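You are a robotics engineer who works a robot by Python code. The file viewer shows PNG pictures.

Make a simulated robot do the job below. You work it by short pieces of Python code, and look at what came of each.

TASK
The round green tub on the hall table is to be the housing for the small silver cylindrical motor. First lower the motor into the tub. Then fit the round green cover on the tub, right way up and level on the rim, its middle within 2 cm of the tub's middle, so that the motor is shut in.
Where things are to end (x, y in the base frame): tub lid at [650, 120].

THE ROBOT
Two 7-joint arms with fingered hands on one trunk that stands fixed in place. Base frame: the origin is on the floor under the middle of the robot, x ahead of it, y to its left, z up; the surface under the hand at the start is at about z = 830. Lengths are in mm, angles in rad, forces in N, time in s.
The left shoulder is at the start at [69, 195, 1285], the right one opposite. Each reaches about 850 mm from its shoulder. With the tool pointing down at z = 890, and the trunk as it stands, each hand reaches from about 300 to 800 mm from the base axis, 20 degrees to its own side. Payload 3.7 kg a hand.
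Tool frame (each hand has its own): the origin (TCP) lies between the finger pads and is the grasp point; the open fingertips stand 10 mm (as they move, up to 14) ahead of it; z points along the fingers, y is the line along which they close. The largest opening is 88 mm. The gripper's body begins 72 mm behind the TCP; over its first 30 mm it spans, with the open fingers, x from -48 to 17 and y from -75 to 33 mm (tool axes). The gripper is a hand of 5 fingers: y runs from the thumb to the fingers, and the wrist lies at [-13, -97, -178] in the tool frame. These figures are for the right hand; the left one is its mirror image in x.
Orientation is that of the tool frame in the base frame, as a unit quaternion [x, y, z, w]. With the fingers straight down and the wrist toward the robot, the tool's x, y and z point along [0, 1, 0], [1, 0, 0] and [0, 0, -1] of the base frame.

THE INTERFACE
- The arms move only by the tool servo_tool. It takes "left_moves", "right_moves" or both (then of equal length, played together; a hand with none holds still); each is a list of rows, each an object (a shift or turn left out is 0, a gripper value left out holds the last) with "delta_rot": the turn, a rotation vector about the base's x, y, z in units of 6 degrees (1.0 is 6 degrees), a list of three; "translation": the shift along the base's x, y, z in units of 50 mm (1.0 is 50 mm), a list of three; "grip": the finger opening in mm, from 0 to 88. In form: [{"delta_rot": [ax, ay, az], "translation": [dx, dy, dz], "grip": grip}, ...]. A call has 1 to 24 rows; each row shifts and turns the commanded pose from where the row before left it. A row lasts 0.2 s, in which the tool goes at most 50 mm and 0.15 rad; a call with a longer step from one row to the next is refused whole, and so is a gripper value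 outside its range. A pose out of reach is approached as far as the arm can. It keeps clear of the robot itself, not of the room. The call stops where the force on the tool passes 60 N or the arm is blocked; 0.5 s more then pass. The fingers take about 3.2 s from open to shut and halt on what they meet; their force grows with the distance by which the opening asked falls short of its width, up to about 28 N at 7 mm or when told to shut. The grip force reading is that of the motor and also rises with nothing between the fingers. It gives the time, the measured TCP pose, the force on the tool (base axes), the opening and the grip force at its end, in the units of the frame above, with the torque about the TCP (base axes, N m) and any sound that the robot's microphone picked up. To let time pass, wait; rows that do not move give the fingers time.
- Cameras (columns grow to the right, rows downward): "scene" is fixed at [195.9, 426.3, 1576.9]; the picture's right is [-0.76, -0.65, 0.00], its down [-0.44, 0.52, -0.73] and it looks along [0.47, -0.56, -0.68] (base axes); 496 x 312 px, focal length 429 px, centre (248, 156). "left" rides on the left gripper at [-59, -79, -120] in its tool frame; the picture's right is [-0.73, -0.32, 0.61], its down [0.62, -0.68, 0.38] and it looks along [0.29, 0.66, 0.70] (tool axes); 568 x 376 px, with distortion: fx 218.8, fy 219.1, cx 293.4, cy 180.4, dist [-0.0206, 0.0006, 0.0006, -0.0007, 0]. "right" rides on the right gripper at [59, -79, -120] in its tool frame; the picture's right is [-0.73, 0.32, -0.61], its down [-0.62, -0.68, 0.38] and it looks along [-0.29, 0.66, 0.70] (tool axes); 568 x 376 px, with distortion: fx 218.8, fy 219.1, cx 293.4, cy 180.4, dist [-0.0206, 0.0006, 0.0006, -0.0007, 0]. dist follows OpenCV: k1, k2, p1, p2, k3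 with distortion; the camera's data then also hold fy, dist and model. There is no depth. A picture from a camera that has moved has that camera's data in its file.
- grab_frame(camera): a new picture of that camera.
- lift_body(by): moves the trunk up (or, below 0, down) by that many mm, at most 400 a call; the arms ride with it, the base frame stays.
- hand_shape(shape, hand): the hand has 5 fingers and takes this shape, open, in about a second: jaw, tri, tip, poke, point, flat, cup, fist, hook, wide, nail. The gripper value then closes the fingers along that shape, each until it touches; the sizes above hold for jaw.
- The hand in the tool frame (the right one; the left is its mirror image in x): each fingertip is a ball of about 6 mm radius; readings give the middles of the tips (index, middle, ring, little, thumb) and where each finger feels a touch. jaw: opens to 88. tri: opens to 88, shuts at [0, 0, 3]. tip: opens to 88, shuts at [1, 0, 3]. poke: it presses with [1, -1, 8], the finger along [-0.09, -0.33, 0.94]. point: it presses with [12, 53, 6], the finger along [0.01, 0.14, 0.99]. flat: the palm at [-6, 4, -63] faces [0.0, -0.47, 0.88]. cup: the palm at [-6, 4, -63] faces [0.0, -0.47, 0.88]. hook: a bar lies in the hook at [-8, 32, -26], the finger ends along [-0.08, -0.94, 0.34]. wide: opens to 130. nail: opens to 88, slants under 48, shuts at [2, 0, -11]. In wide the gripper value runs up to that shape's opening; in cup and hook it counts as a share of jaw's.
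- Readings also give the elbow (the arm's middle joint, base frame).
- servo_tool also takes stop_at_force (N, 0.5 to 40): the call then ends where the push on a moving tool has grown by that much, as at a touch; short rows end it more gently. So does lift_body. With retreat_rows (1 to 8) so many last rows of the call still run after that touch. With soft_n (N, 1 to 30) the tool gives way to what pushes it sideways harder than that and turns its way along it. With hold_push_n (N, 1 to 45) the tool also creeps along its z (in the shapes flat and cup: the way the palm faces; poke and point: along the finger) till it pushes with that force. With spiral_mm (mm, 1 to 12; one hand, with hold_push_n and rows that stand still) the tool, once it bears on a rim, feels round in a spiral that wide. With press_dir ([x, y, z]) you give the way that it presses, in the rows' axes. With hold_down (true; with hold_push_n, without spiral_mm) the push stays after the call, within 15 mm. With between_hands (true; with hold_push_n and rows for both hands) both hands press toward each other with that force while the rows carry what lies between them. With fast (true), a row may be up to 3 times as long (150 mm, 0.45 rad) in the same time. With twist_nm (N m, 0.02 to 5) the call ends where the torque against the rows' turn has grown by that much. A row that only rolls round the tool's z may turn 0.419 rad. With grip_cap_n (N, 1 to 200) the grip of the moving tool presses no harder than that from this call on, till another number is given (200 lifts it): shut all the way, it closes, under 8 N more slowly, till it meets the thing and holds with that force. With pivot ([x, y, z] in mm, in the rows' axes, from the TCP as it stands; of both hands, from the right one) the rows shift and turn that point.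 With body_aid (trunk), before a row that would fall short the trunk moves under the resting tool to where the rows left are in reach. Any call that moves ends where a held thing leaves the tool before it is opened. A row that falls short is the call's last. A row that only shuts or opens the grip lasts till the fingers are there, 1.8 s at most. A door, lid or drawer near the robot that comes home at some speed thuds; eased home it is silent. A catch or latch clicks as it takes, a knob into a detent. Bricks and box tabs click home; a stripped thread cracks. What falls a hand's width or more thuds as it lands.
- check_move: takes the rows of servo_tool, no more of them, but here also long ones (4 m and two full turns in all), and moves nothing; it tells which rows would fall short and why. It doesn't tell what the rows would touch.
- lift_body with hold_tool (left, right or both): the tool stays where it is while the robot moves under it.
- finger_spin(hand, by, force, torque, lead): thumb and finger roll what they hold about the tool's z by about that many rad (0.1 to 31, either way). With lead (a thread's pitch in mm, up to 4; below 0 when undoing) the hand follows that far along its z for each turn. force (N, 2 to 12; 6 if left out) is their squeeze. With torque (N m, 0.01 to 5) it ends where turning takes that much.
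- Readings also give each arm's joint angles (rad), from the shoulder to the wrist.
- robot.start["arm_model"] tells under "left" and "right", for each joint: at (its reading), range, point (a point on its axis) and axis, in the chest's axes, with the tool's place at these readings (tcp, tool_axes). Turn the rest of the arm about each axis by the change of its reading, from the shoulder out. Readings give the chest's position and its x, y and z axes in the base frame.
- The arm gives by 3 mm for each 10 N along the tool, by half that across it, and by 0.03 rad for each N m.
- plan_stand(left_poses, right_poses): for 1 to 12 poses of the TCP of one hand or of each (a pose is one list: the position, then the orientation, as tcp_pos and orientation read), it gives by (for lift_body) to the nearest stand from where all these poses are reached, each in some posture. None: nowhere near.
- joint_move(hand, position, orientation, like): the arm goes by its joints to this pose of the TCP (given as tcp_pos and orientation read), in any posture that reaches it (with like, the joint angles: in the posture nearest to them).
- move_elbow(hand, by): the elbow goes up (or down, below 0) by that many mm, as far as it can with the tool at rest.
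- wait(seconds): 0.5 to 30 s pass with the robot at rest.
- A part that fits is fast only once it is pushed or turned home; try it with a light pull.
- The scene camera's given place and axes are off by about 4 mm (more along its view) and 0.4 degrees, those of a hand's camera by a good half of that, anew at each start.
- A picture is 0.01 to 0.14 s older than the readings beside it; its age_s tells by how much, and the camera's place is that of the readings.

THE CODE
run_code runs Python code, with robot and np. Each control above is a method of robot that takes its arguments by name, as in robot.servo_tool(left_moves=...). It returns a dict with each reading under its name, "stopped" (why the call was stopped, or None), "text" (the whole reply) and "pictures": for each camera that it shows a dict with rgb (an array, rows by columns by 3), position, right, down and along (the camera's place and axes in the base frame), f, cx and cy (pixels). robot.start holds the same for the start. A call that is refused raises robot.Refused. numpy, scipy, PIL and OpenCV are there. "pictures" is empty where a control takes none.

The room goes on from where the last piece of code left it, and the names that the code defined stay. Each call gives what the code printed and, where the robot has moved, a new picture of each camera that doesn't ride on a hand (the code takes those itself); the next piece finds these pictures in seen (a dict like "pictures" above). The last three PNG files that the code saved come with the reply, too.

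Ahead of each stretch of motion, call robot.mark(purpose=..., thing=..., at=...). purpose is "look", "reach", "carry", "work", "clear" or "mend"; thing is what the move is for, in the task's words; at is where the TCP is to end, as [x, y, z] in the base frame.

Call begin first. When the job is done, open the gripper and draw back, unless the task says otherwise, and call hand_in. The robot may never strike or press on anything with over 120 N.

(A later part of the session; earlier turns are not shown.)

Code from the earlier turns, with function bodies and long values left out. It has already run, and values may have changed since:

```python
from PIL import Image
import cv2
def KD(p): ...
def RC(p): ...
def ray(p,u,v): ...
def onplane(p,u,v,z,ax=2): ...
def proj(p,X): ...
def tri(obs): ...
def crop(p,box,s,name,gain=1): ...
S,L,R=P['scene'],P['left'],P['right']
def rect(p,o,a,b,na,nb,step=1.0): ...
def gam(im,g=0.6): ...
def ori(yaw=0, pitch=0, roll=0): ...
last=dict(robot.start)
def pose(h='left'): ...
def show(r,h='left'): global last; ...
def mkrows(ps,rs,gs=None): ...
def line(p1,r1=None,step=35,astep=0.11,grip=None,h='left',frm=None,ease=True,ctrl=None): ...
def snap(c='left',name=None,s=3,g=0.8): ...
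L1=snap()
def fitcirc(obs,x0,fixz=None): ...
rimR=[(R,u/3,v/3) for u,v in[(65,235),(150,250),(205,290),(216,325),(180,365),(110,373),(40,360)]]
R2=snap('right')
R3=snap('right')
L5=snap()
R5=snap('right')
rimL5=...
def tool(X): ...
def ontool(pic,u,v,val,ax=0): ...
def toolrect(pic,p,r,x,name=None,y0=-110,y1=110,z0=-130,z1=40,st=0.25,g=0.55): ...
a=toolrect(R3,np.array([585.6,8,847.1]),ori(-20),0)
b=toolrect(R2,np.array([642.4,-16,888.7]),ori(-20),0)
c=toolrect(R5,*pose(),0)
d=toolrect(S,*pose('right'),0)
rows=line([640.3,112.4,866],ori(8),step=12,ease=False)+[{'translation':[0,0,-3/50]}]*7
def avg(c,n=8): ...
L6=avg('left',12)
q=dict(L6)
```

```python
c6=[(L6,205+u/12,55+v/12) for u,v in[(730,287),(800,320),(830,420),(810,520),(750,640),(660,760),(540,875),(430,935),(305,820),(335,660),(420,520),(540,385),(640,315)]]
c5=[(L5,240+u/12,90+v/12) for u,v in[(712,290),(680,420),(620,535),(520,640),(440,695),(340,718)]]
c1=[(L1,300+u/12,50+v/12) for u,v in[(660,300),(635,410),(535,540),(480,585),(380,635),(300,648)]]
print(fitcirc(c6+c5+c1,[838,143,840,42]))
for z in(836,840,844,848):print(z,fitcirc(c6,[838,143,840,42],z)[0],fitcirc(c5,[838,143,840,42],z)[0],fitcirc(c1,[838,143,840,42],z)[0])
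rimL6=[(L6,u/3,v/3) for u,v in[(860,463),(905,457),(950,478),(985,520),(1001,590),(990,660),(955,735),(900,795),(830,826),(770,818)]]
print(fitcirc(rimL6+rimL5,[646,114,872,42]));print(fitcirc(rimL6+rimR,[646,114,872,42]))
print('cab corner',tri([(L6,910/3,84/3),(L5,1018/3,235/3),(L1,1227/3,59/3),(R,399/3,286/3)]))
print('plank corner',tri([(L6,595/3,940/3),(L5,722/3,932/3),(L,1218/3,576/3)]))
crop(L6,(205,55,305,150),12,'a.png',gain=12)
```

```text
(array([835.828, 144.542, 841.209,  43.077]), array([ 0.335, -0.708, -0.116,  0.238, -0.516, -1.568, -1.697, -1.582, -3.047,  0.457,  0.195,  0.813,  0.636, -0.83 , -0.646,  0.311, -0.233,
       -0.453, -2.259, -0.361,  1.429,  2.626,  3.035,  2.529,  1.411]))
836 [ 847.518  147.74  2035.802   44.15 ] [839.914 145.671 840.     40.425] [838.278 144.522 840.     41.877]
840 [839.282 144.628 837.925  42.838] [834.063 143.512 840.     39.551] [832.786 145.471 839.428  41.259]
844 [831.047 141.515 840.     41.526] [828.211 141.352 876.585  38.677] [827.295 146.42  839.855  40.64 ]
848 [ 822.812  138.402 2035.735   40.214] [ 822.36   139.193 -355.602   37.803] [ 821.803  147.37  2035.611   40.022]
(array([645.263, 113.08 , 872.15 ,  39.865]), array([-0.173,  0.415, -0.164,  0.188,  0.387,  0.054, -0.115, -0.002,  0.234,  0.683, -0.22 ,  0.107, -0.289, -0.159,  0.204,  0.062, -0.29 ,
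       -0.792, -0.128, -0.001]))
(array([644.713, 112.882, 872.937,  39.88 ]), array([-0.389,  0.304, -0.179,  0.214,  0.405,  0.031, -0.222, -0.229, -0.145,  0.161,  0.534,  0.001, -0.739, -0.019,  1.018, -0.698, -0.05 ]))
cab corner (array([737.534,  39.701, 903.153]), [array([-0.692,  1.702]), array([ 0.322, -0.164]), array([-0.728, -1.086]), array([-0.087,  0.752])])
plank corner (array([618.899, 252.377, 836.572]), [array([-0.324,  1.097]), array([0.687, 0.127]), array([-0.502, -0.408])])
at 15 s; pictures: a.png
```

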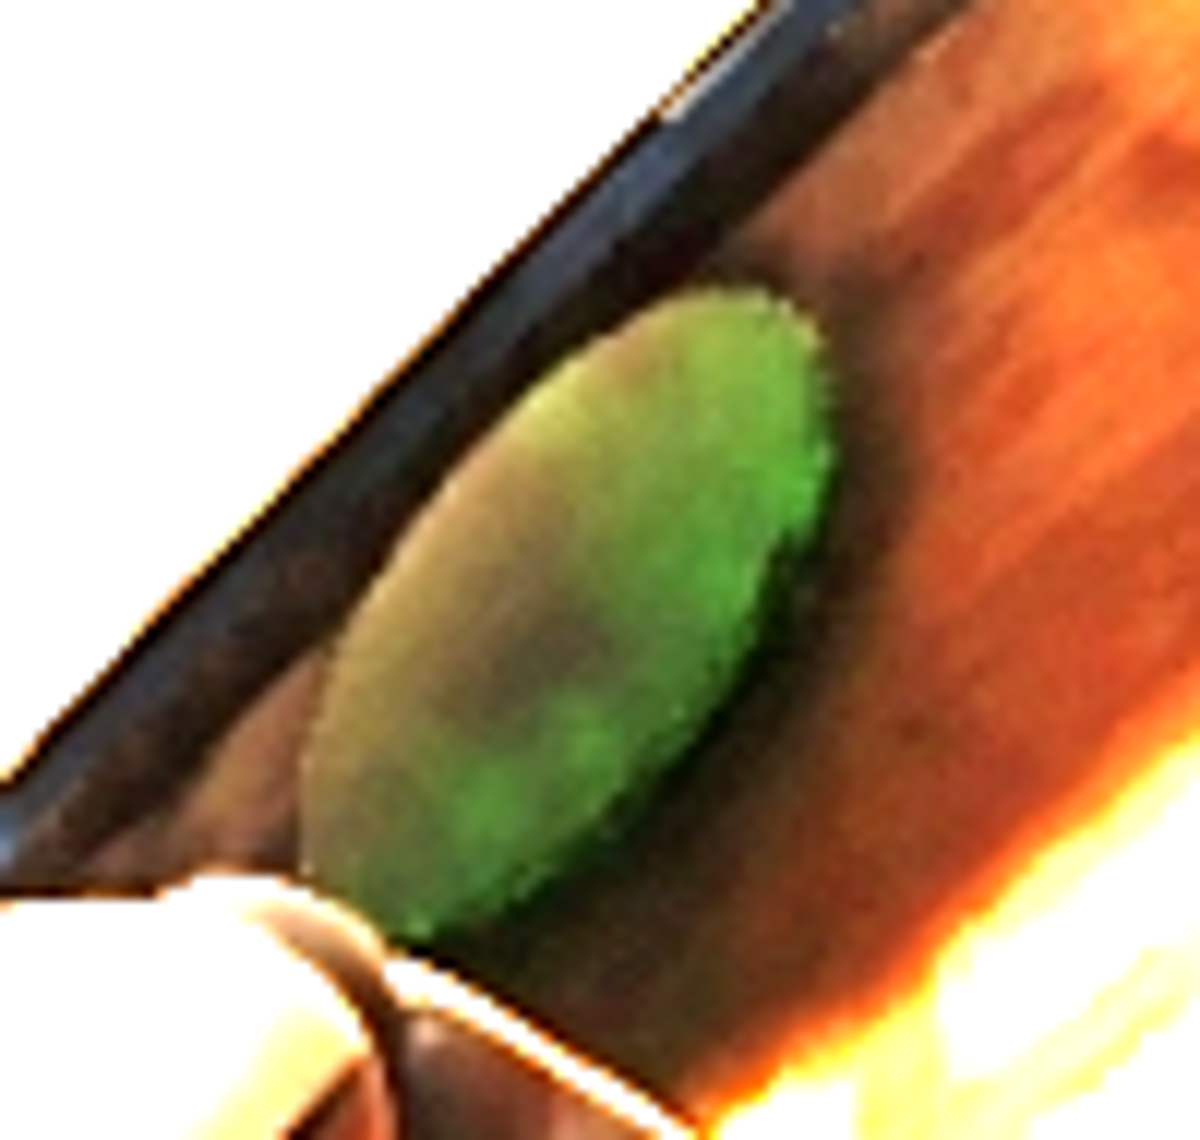

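```python
robot.mark(purpose='clear',thing='motor',at=[641,112,895])
r=robot.servo_tool(left_moves=[{'grip':24}]);show(r)
if 'left_touch' not in r['text']:
    p,q=pose()
    show(robot.servo_tool(left_moves=line([p[0]+1,p[1],897],step=14)))
L7=snap();R7=snap('right')
```

```text
time: 16.5
left_tcp_pos: [641.5, 111.5, 851.9]
left_orientation: [0.657, 0.753, 0.002, 0.001]
left_wrist_force: [0.7, -0.8, 3.0]
left_mean force: [0.12, -0.08, 1.25]
left_wrist_torque: [0.1, -0.08, -0.04]
left_finger_gap: 21.6
left_gripper_force: 0.1
left_shape: tri
left_fingertips: [[-7.9, 16.9, 4.2], [8.7, 15.6, 1.6], [20.9, -4.6, -54.7], [31.3, -4.7, -58.9], [0.0, -14.6, 1.0]]
left_touch: [-, [8.4, 41.1, -18.3], -, -, [0.1, -32.5, -19.3]]
left_joint angles: [0.641, 0.223, -0.628, 1.304, 0.08, -1.168, 0.717]
left_elbow: [265.2, 251.3, 1021.4]
left joints allow a turn about the tool's z of: [1.745, -1.396]
trunk travel left (down, up): [-302.0, 113.0]
chest position: [48.2, -0.6, 1286.0]
chest axes: [[0.9981, 0.0, -0.0618], [0.0, 1.0, 0.0001], [0.0618, -0.0001, 0.9981]]
at 17 s; pictures: scene, left.png, right.png
```

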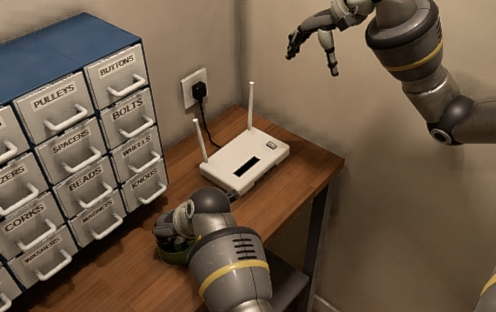

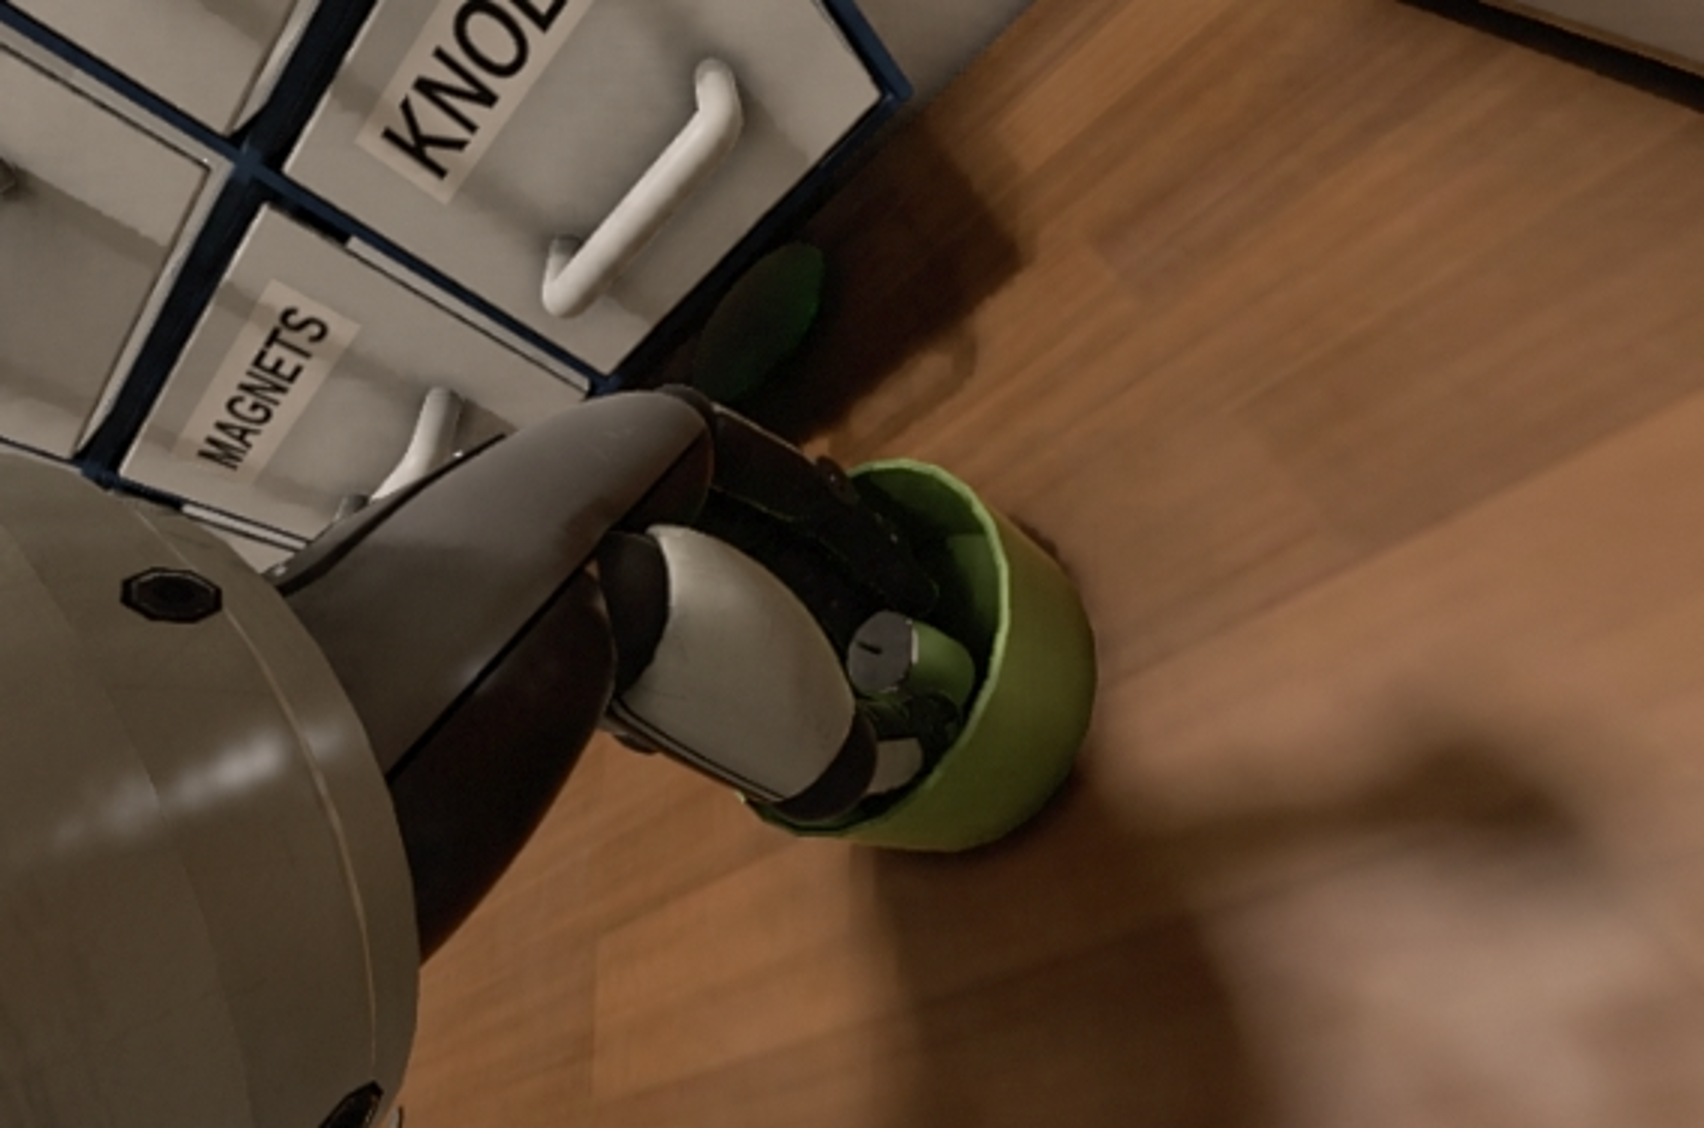

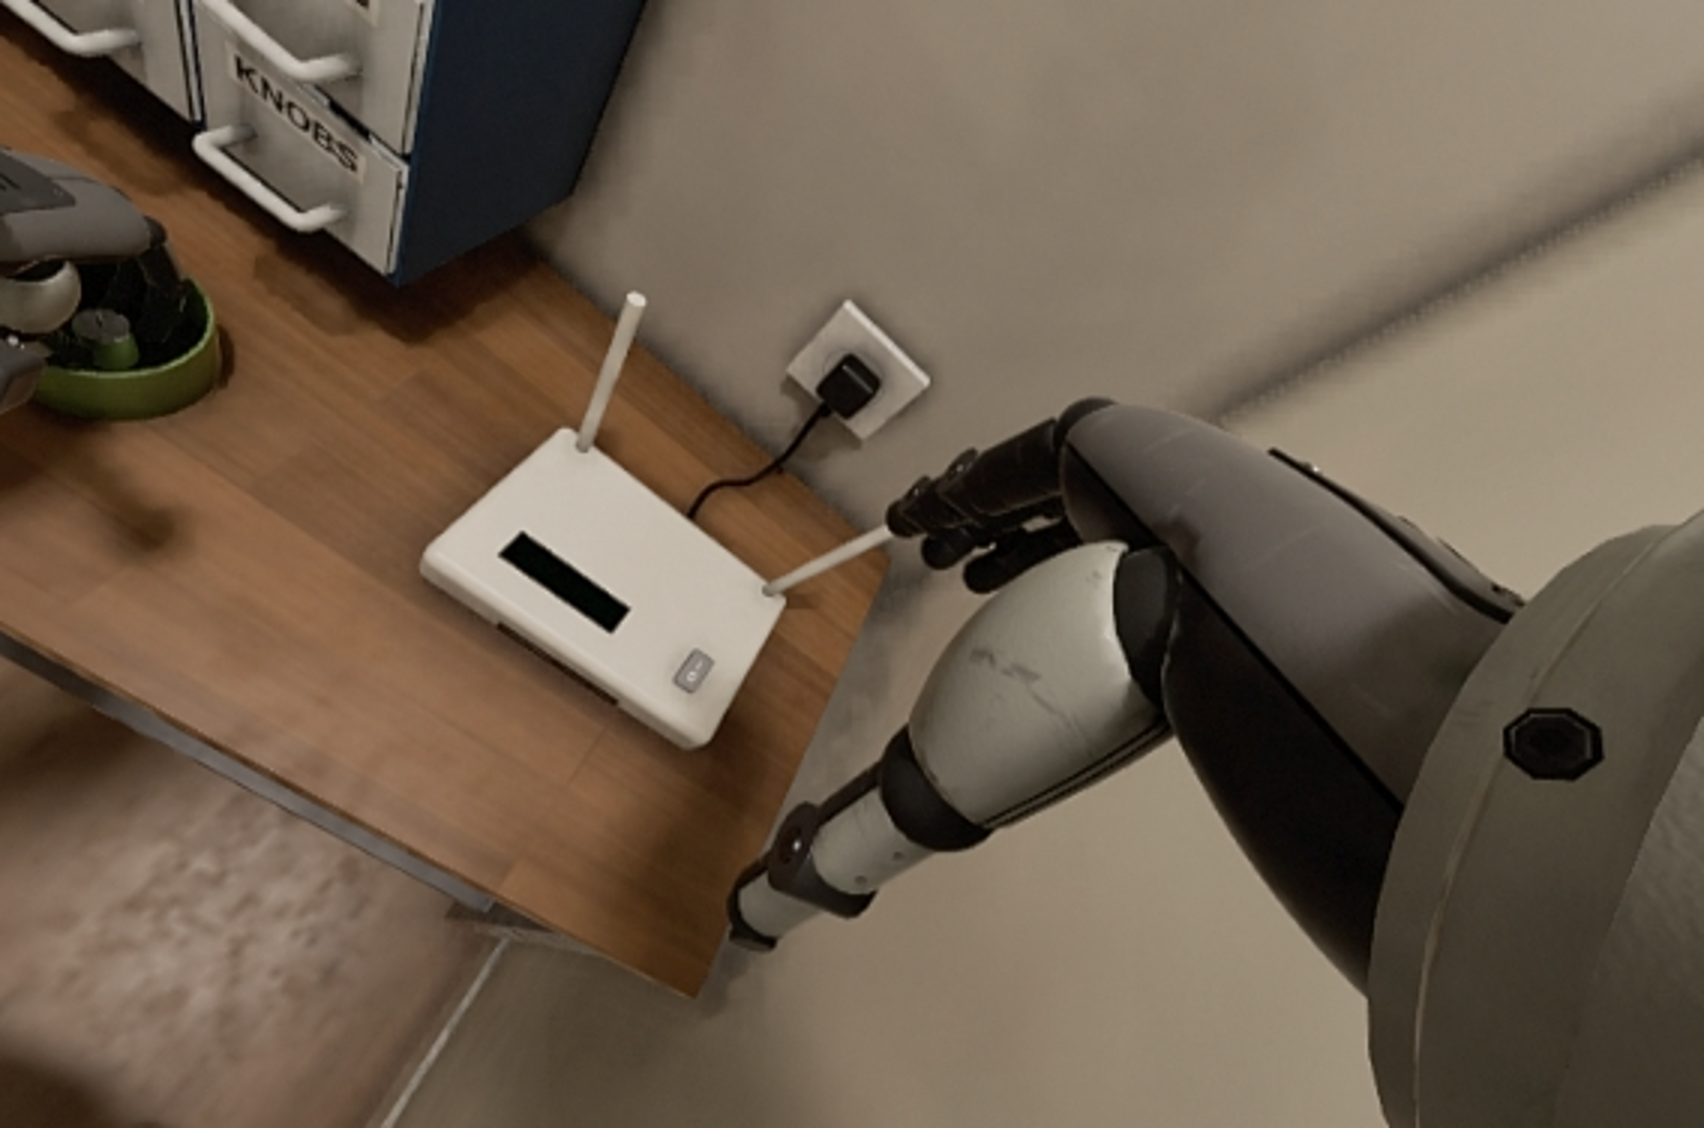

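```python
r=robot.servo_tool(left_moves=[{'translation':[0,0,d/50]} for d in (3,4,5)]);show(r)
if 'left_touch' not in r['text']:
    p,q=pose()
    show(robot.servo_tool(left_moves=line([p[0],p[1],897],step=14,grip=27)))
L7=snap();R7=snap('right')
```

```text
time: 17.8
left_tcp_pos: [640.2, 112.4, 862.9]
left_orientation: [0.658, 0.753, 0.001, 0.0]
left_wrist_force: [0.2, -0.2, 1.5]
left_wrist_torque: [0.01, -0.02, -0.01]
left_finger_gap: 27.6
left_gripper_force: 0.0
left_shape: tri
left_fingertips: [[-7.9, 16.9, 4.2], [9.2, 20.6, 4.1], [20.9, -4.6, -54.7], [31.3, -4.7, -58.9], [0.9, -24.1, 2.9]]
left_touch: [-, [10.0, 40.3, -7.2], -, -, [-1.1, -34.7, -8.2]]
left_joint angles: [0.644, 0.23, -0.62, 1.335, 0.091, -1.203, 0.709]
left_elbow: [267.9, 251.5, 1023.5]
left joints allow a turn about the tool's z of: [1.745, -1.396]
trunk travel left (down, up): [-302.0, 113.0]
chest position: [48.3, -0.4, 1286.0]
chest axes: [[0.9981, 0.0, -0.0619], [0.0, 1.0, 0.0], [0.0619, 0.0, 0.9981]]
at 18 s; pictures: scene, left.png, right.png
```

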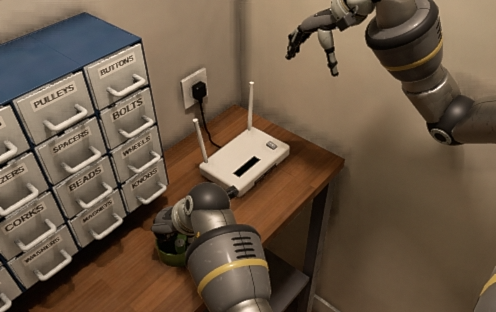

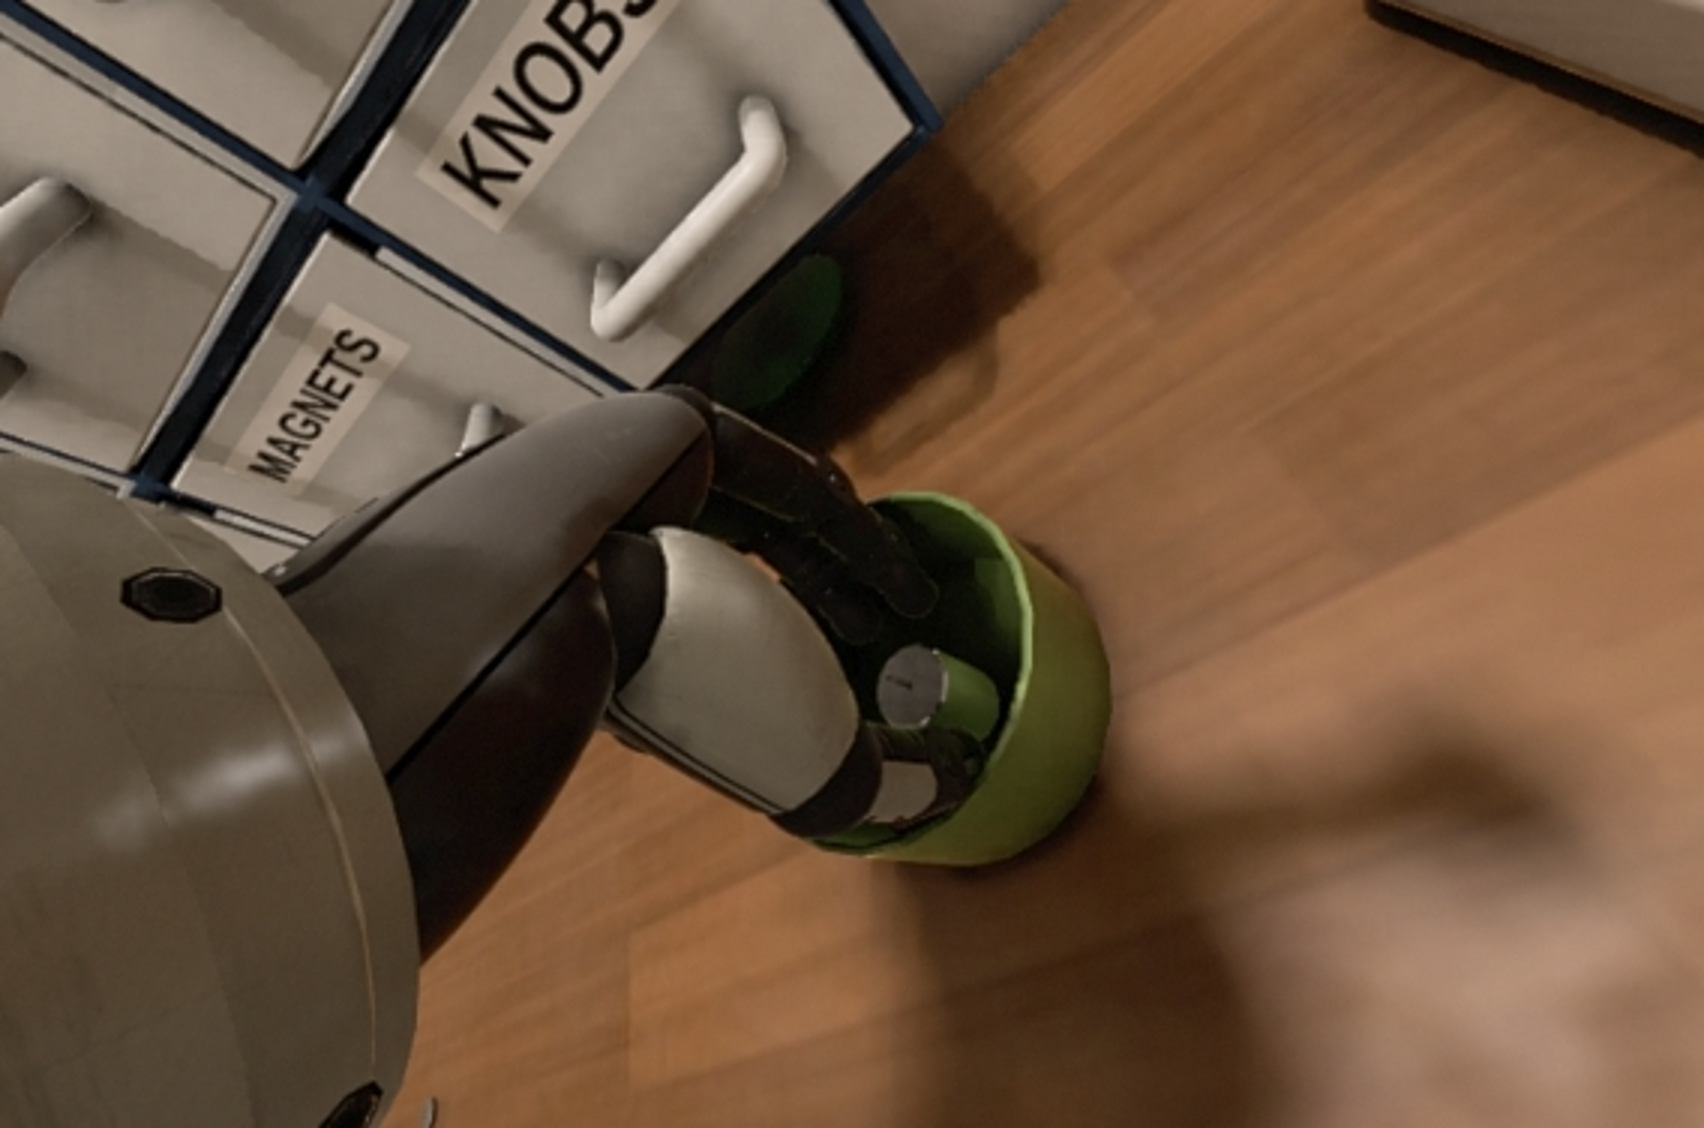

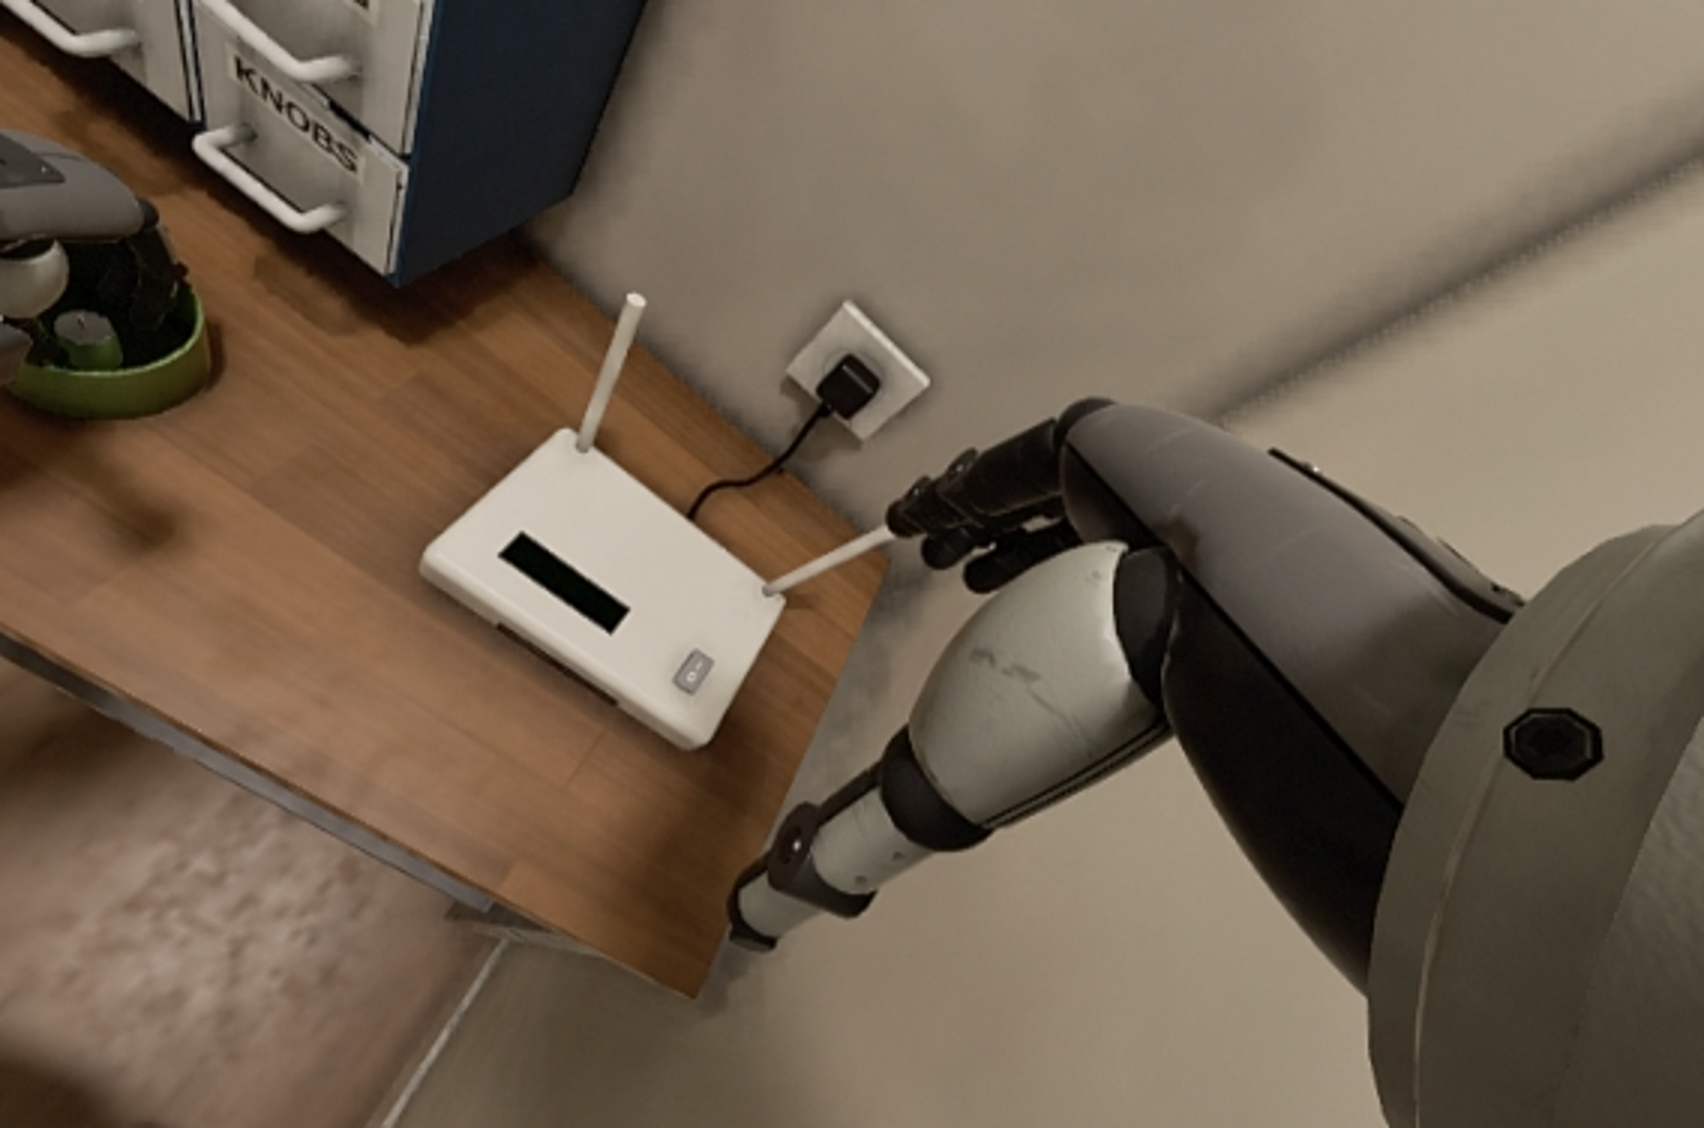

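```python
Q=ori(-26,18);tipF=np.array([3,87,-16.])
def tcp_for(X,q,t=None): return np.array(X,float)-q.apply(tipF if t is None else t)
pre=tcp_for([675,222,918],Q);ins=tcp_for([815,150,850],Q);out=tcp_for([640,250,850],Q)
print(pre,ins,out)
p,q=pose()
ck=robot.check_move(left_moves=mkrows([p,[p[0],p[1],897],pre,ins,out],[q,q,Q,Q,Q]));print(ck['text'])
if 'every row is in reach' in ck['text']:
    up=np.array([p[0],p[1],889])
    rows=mkrows([p,p+[0,0,5],p+[0,0,13],up],[q]*4)
    show(robot.servo_tool(left_moves=rows))
    if 'left_touch' not in last['text']:
        robot.mark(purpose='reach',thing='round green cover',at=[float(v) for v in ins])
        show(robot.servo_tool(left_moves=line(pre,Q,step=32,ctrl=[[635,125,915],[610,210,905]])))
L8=snap()
```

```text
[603.761 253.408 875.899] [743.761 181.408 807.899] [568.761 281.408 807.899]
left hand would fall short: row 3 (row 3: the arm is stretched; short by 5.0 mm and 0.0 rad; another posture of the arm reaches the last pose; with body_aid the robot looks for a place from which the rows are in reach)
left fingertips at the last pose, as now bent (base frame): [[580.0, 267.0, 810.0], [591.0, 281.0, 811.0], [559.0, 310.0, 860.0], [562.0, 319.0, 863.0], [549.0, 291.0, 798.0]]
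at 18 s; pictures: scene, left.png
```

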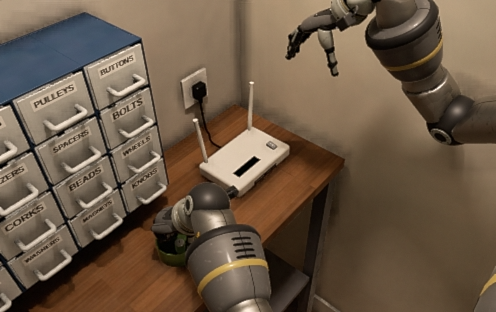

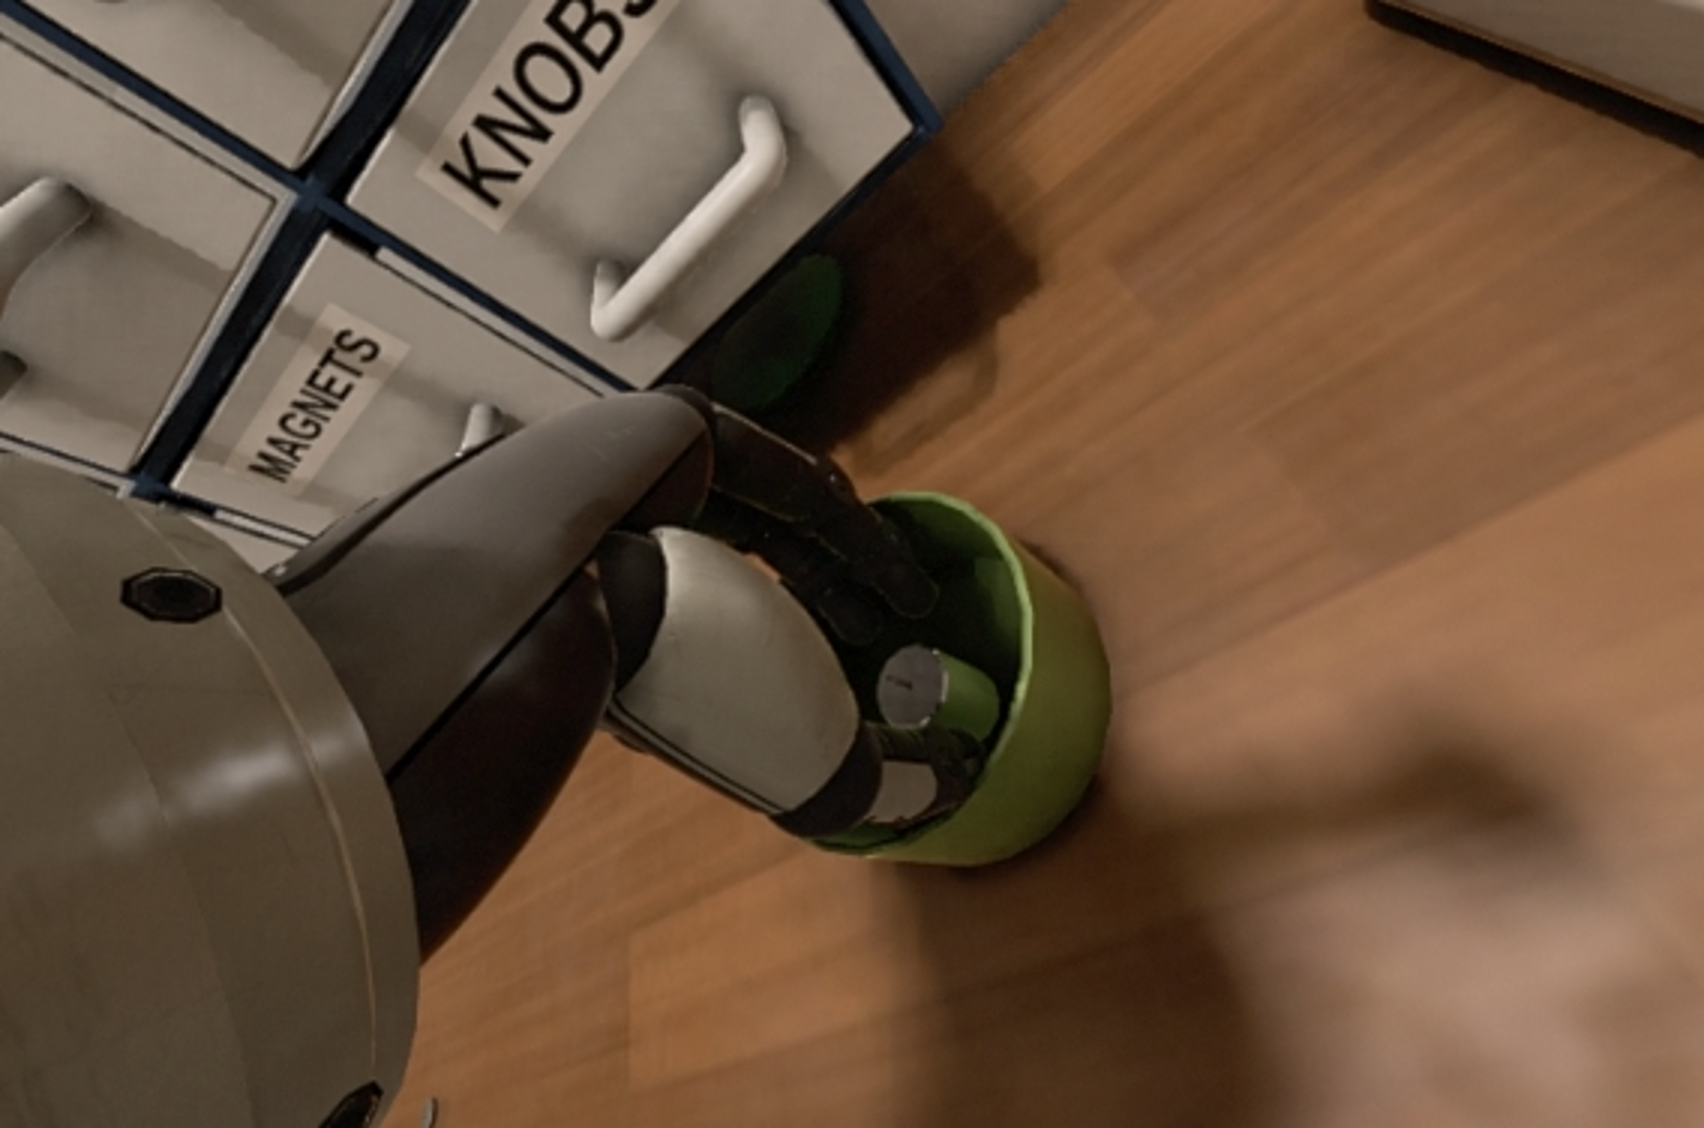

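```python
p,q=pose()
up=np.array([p[0],p[1],889])
show(robot.servo_tool(left_moves=mkrows([p,p+[0,0,5],p+[0,0,13],up],[q]*4)))
if 'left_touch' not in last['text']:
    robot.mark(purpose='reach',thing='round green cover',at=[float(v) for v in ins])
    show(robot.servo_tool(left_moves=line(pre,Q,step=32,ctrl=[[635,125,910],[610,210,900]])))
    show(robot.hand_shape(shape='flat',hand='left'))
L8=snap();R8=snap('right');S8=snap('scene')
```

```text
time: 18.9
left_tcp_pos: [639.9, 112.0, 889.9]
left_orientation: [0.658, 0.753, 0.0, 0.0]
left_wrist_force: [0.5, -0.5, 0.6]
left_wrist_torque: [-0.04, -0.01, 0.01]
left_finger_gap: 22.5
left_gripper_force: 0.1
left_shape: tri
left_fingertips: [[-7.9, 18.3, 2.9], [7.6, 17.8, 2.7], [21.5, -5.7, -46.8], [30.4, -6.8, -52.6], [0.5, -18.3, 3.1]]
left_joint angles: [0.658, 0.239, -0.607, 1.405, 0.106, -1.278, 0.696]
left_elbow: [275.4, 258.0, 1027.0]
left joints allow a turn about the tool's z of: [1.92, -1.571]
trunk travel left (down, up): [-302.0, 113.0]
chest position: [48.4, -0.4, 1286.0]
chest axes: [[0.9981, 0.0, -0.062], [0.0, 1.0, 0.0], [0.062, 0.0, 0.9981]]
time: 20.9
left_tcp_pos: [604.7, 257.5, 874.9]
left_orientation: [0.836, 0.526, 0.085, 0.132]
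left_wrist_force: [0.0, -1.0, -0.5]
left_wrist_torque: [0.01, 0.0, 0.01]
left_finger_gap: 23.7
left_gripper_force: 0.2
left_shape: tri
left_fingertips: [[-7.9, 18.3, 2.9], [7.6, 17.8, 2.7], [21.5, -5.7, -46.8], [31.6, -7.0, -51.3], [0.3, -18.5, 2.6]]
left_joint angles: [0.464, 0.805, -0.639, 1.508, 0.997, -0.494, -0.145]
left_elbow: [187.1, 422.4, 1070.7]
left joints allow a turn about the tool's z of: [2.793, -4.014]
trunk travel left (down, up): [-302.0, 113.0]
chest position: [48.5, -0.3, 1286.0]
chest axes: [[0.9981, 0.0, -0.0621], [0.0, 1.0, -0.0001], [0.0621, 0.0001, 0.9981]]
time: 21.8
left_tcp_pos: [604.4, 257.4, 874.8]
left_orientation: [0.836, 0.526, 0.085, 0.132]
left_wrist_force: [0.0, 0.0, 0.1]
left_wrist_torque: [0.02, 0.0, -0.02]
left_finger_gap: 80.7
left_gripper_force: 0.0
left_shape: flat
left_fingertips: [[-10.4, 78.6, -17.5], [8.3, 83.0, -9.9], [28.7, 77.3, -15.9], [45.4, 56.5, -23.8], [-39.6, 44.5, -38.9]]
left_joint angles: [0.464, 0.803, -0.637, 1.508, 0.995, -0.496, -0.141]
left_elbow: [187.1, 422.4, 1070.7]
trunk travel left (down, up): [-302.0, 113.0]
chest position: [48.4, -0.4, 1286.0]
chest axes: [[0.9981, 0.0, -0.062], [0.0, 1.0, 0.0], [0.062, 0.0, 0.9981]]
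at 22 s; pictures: scene, left.png, right.png, scene.png
```

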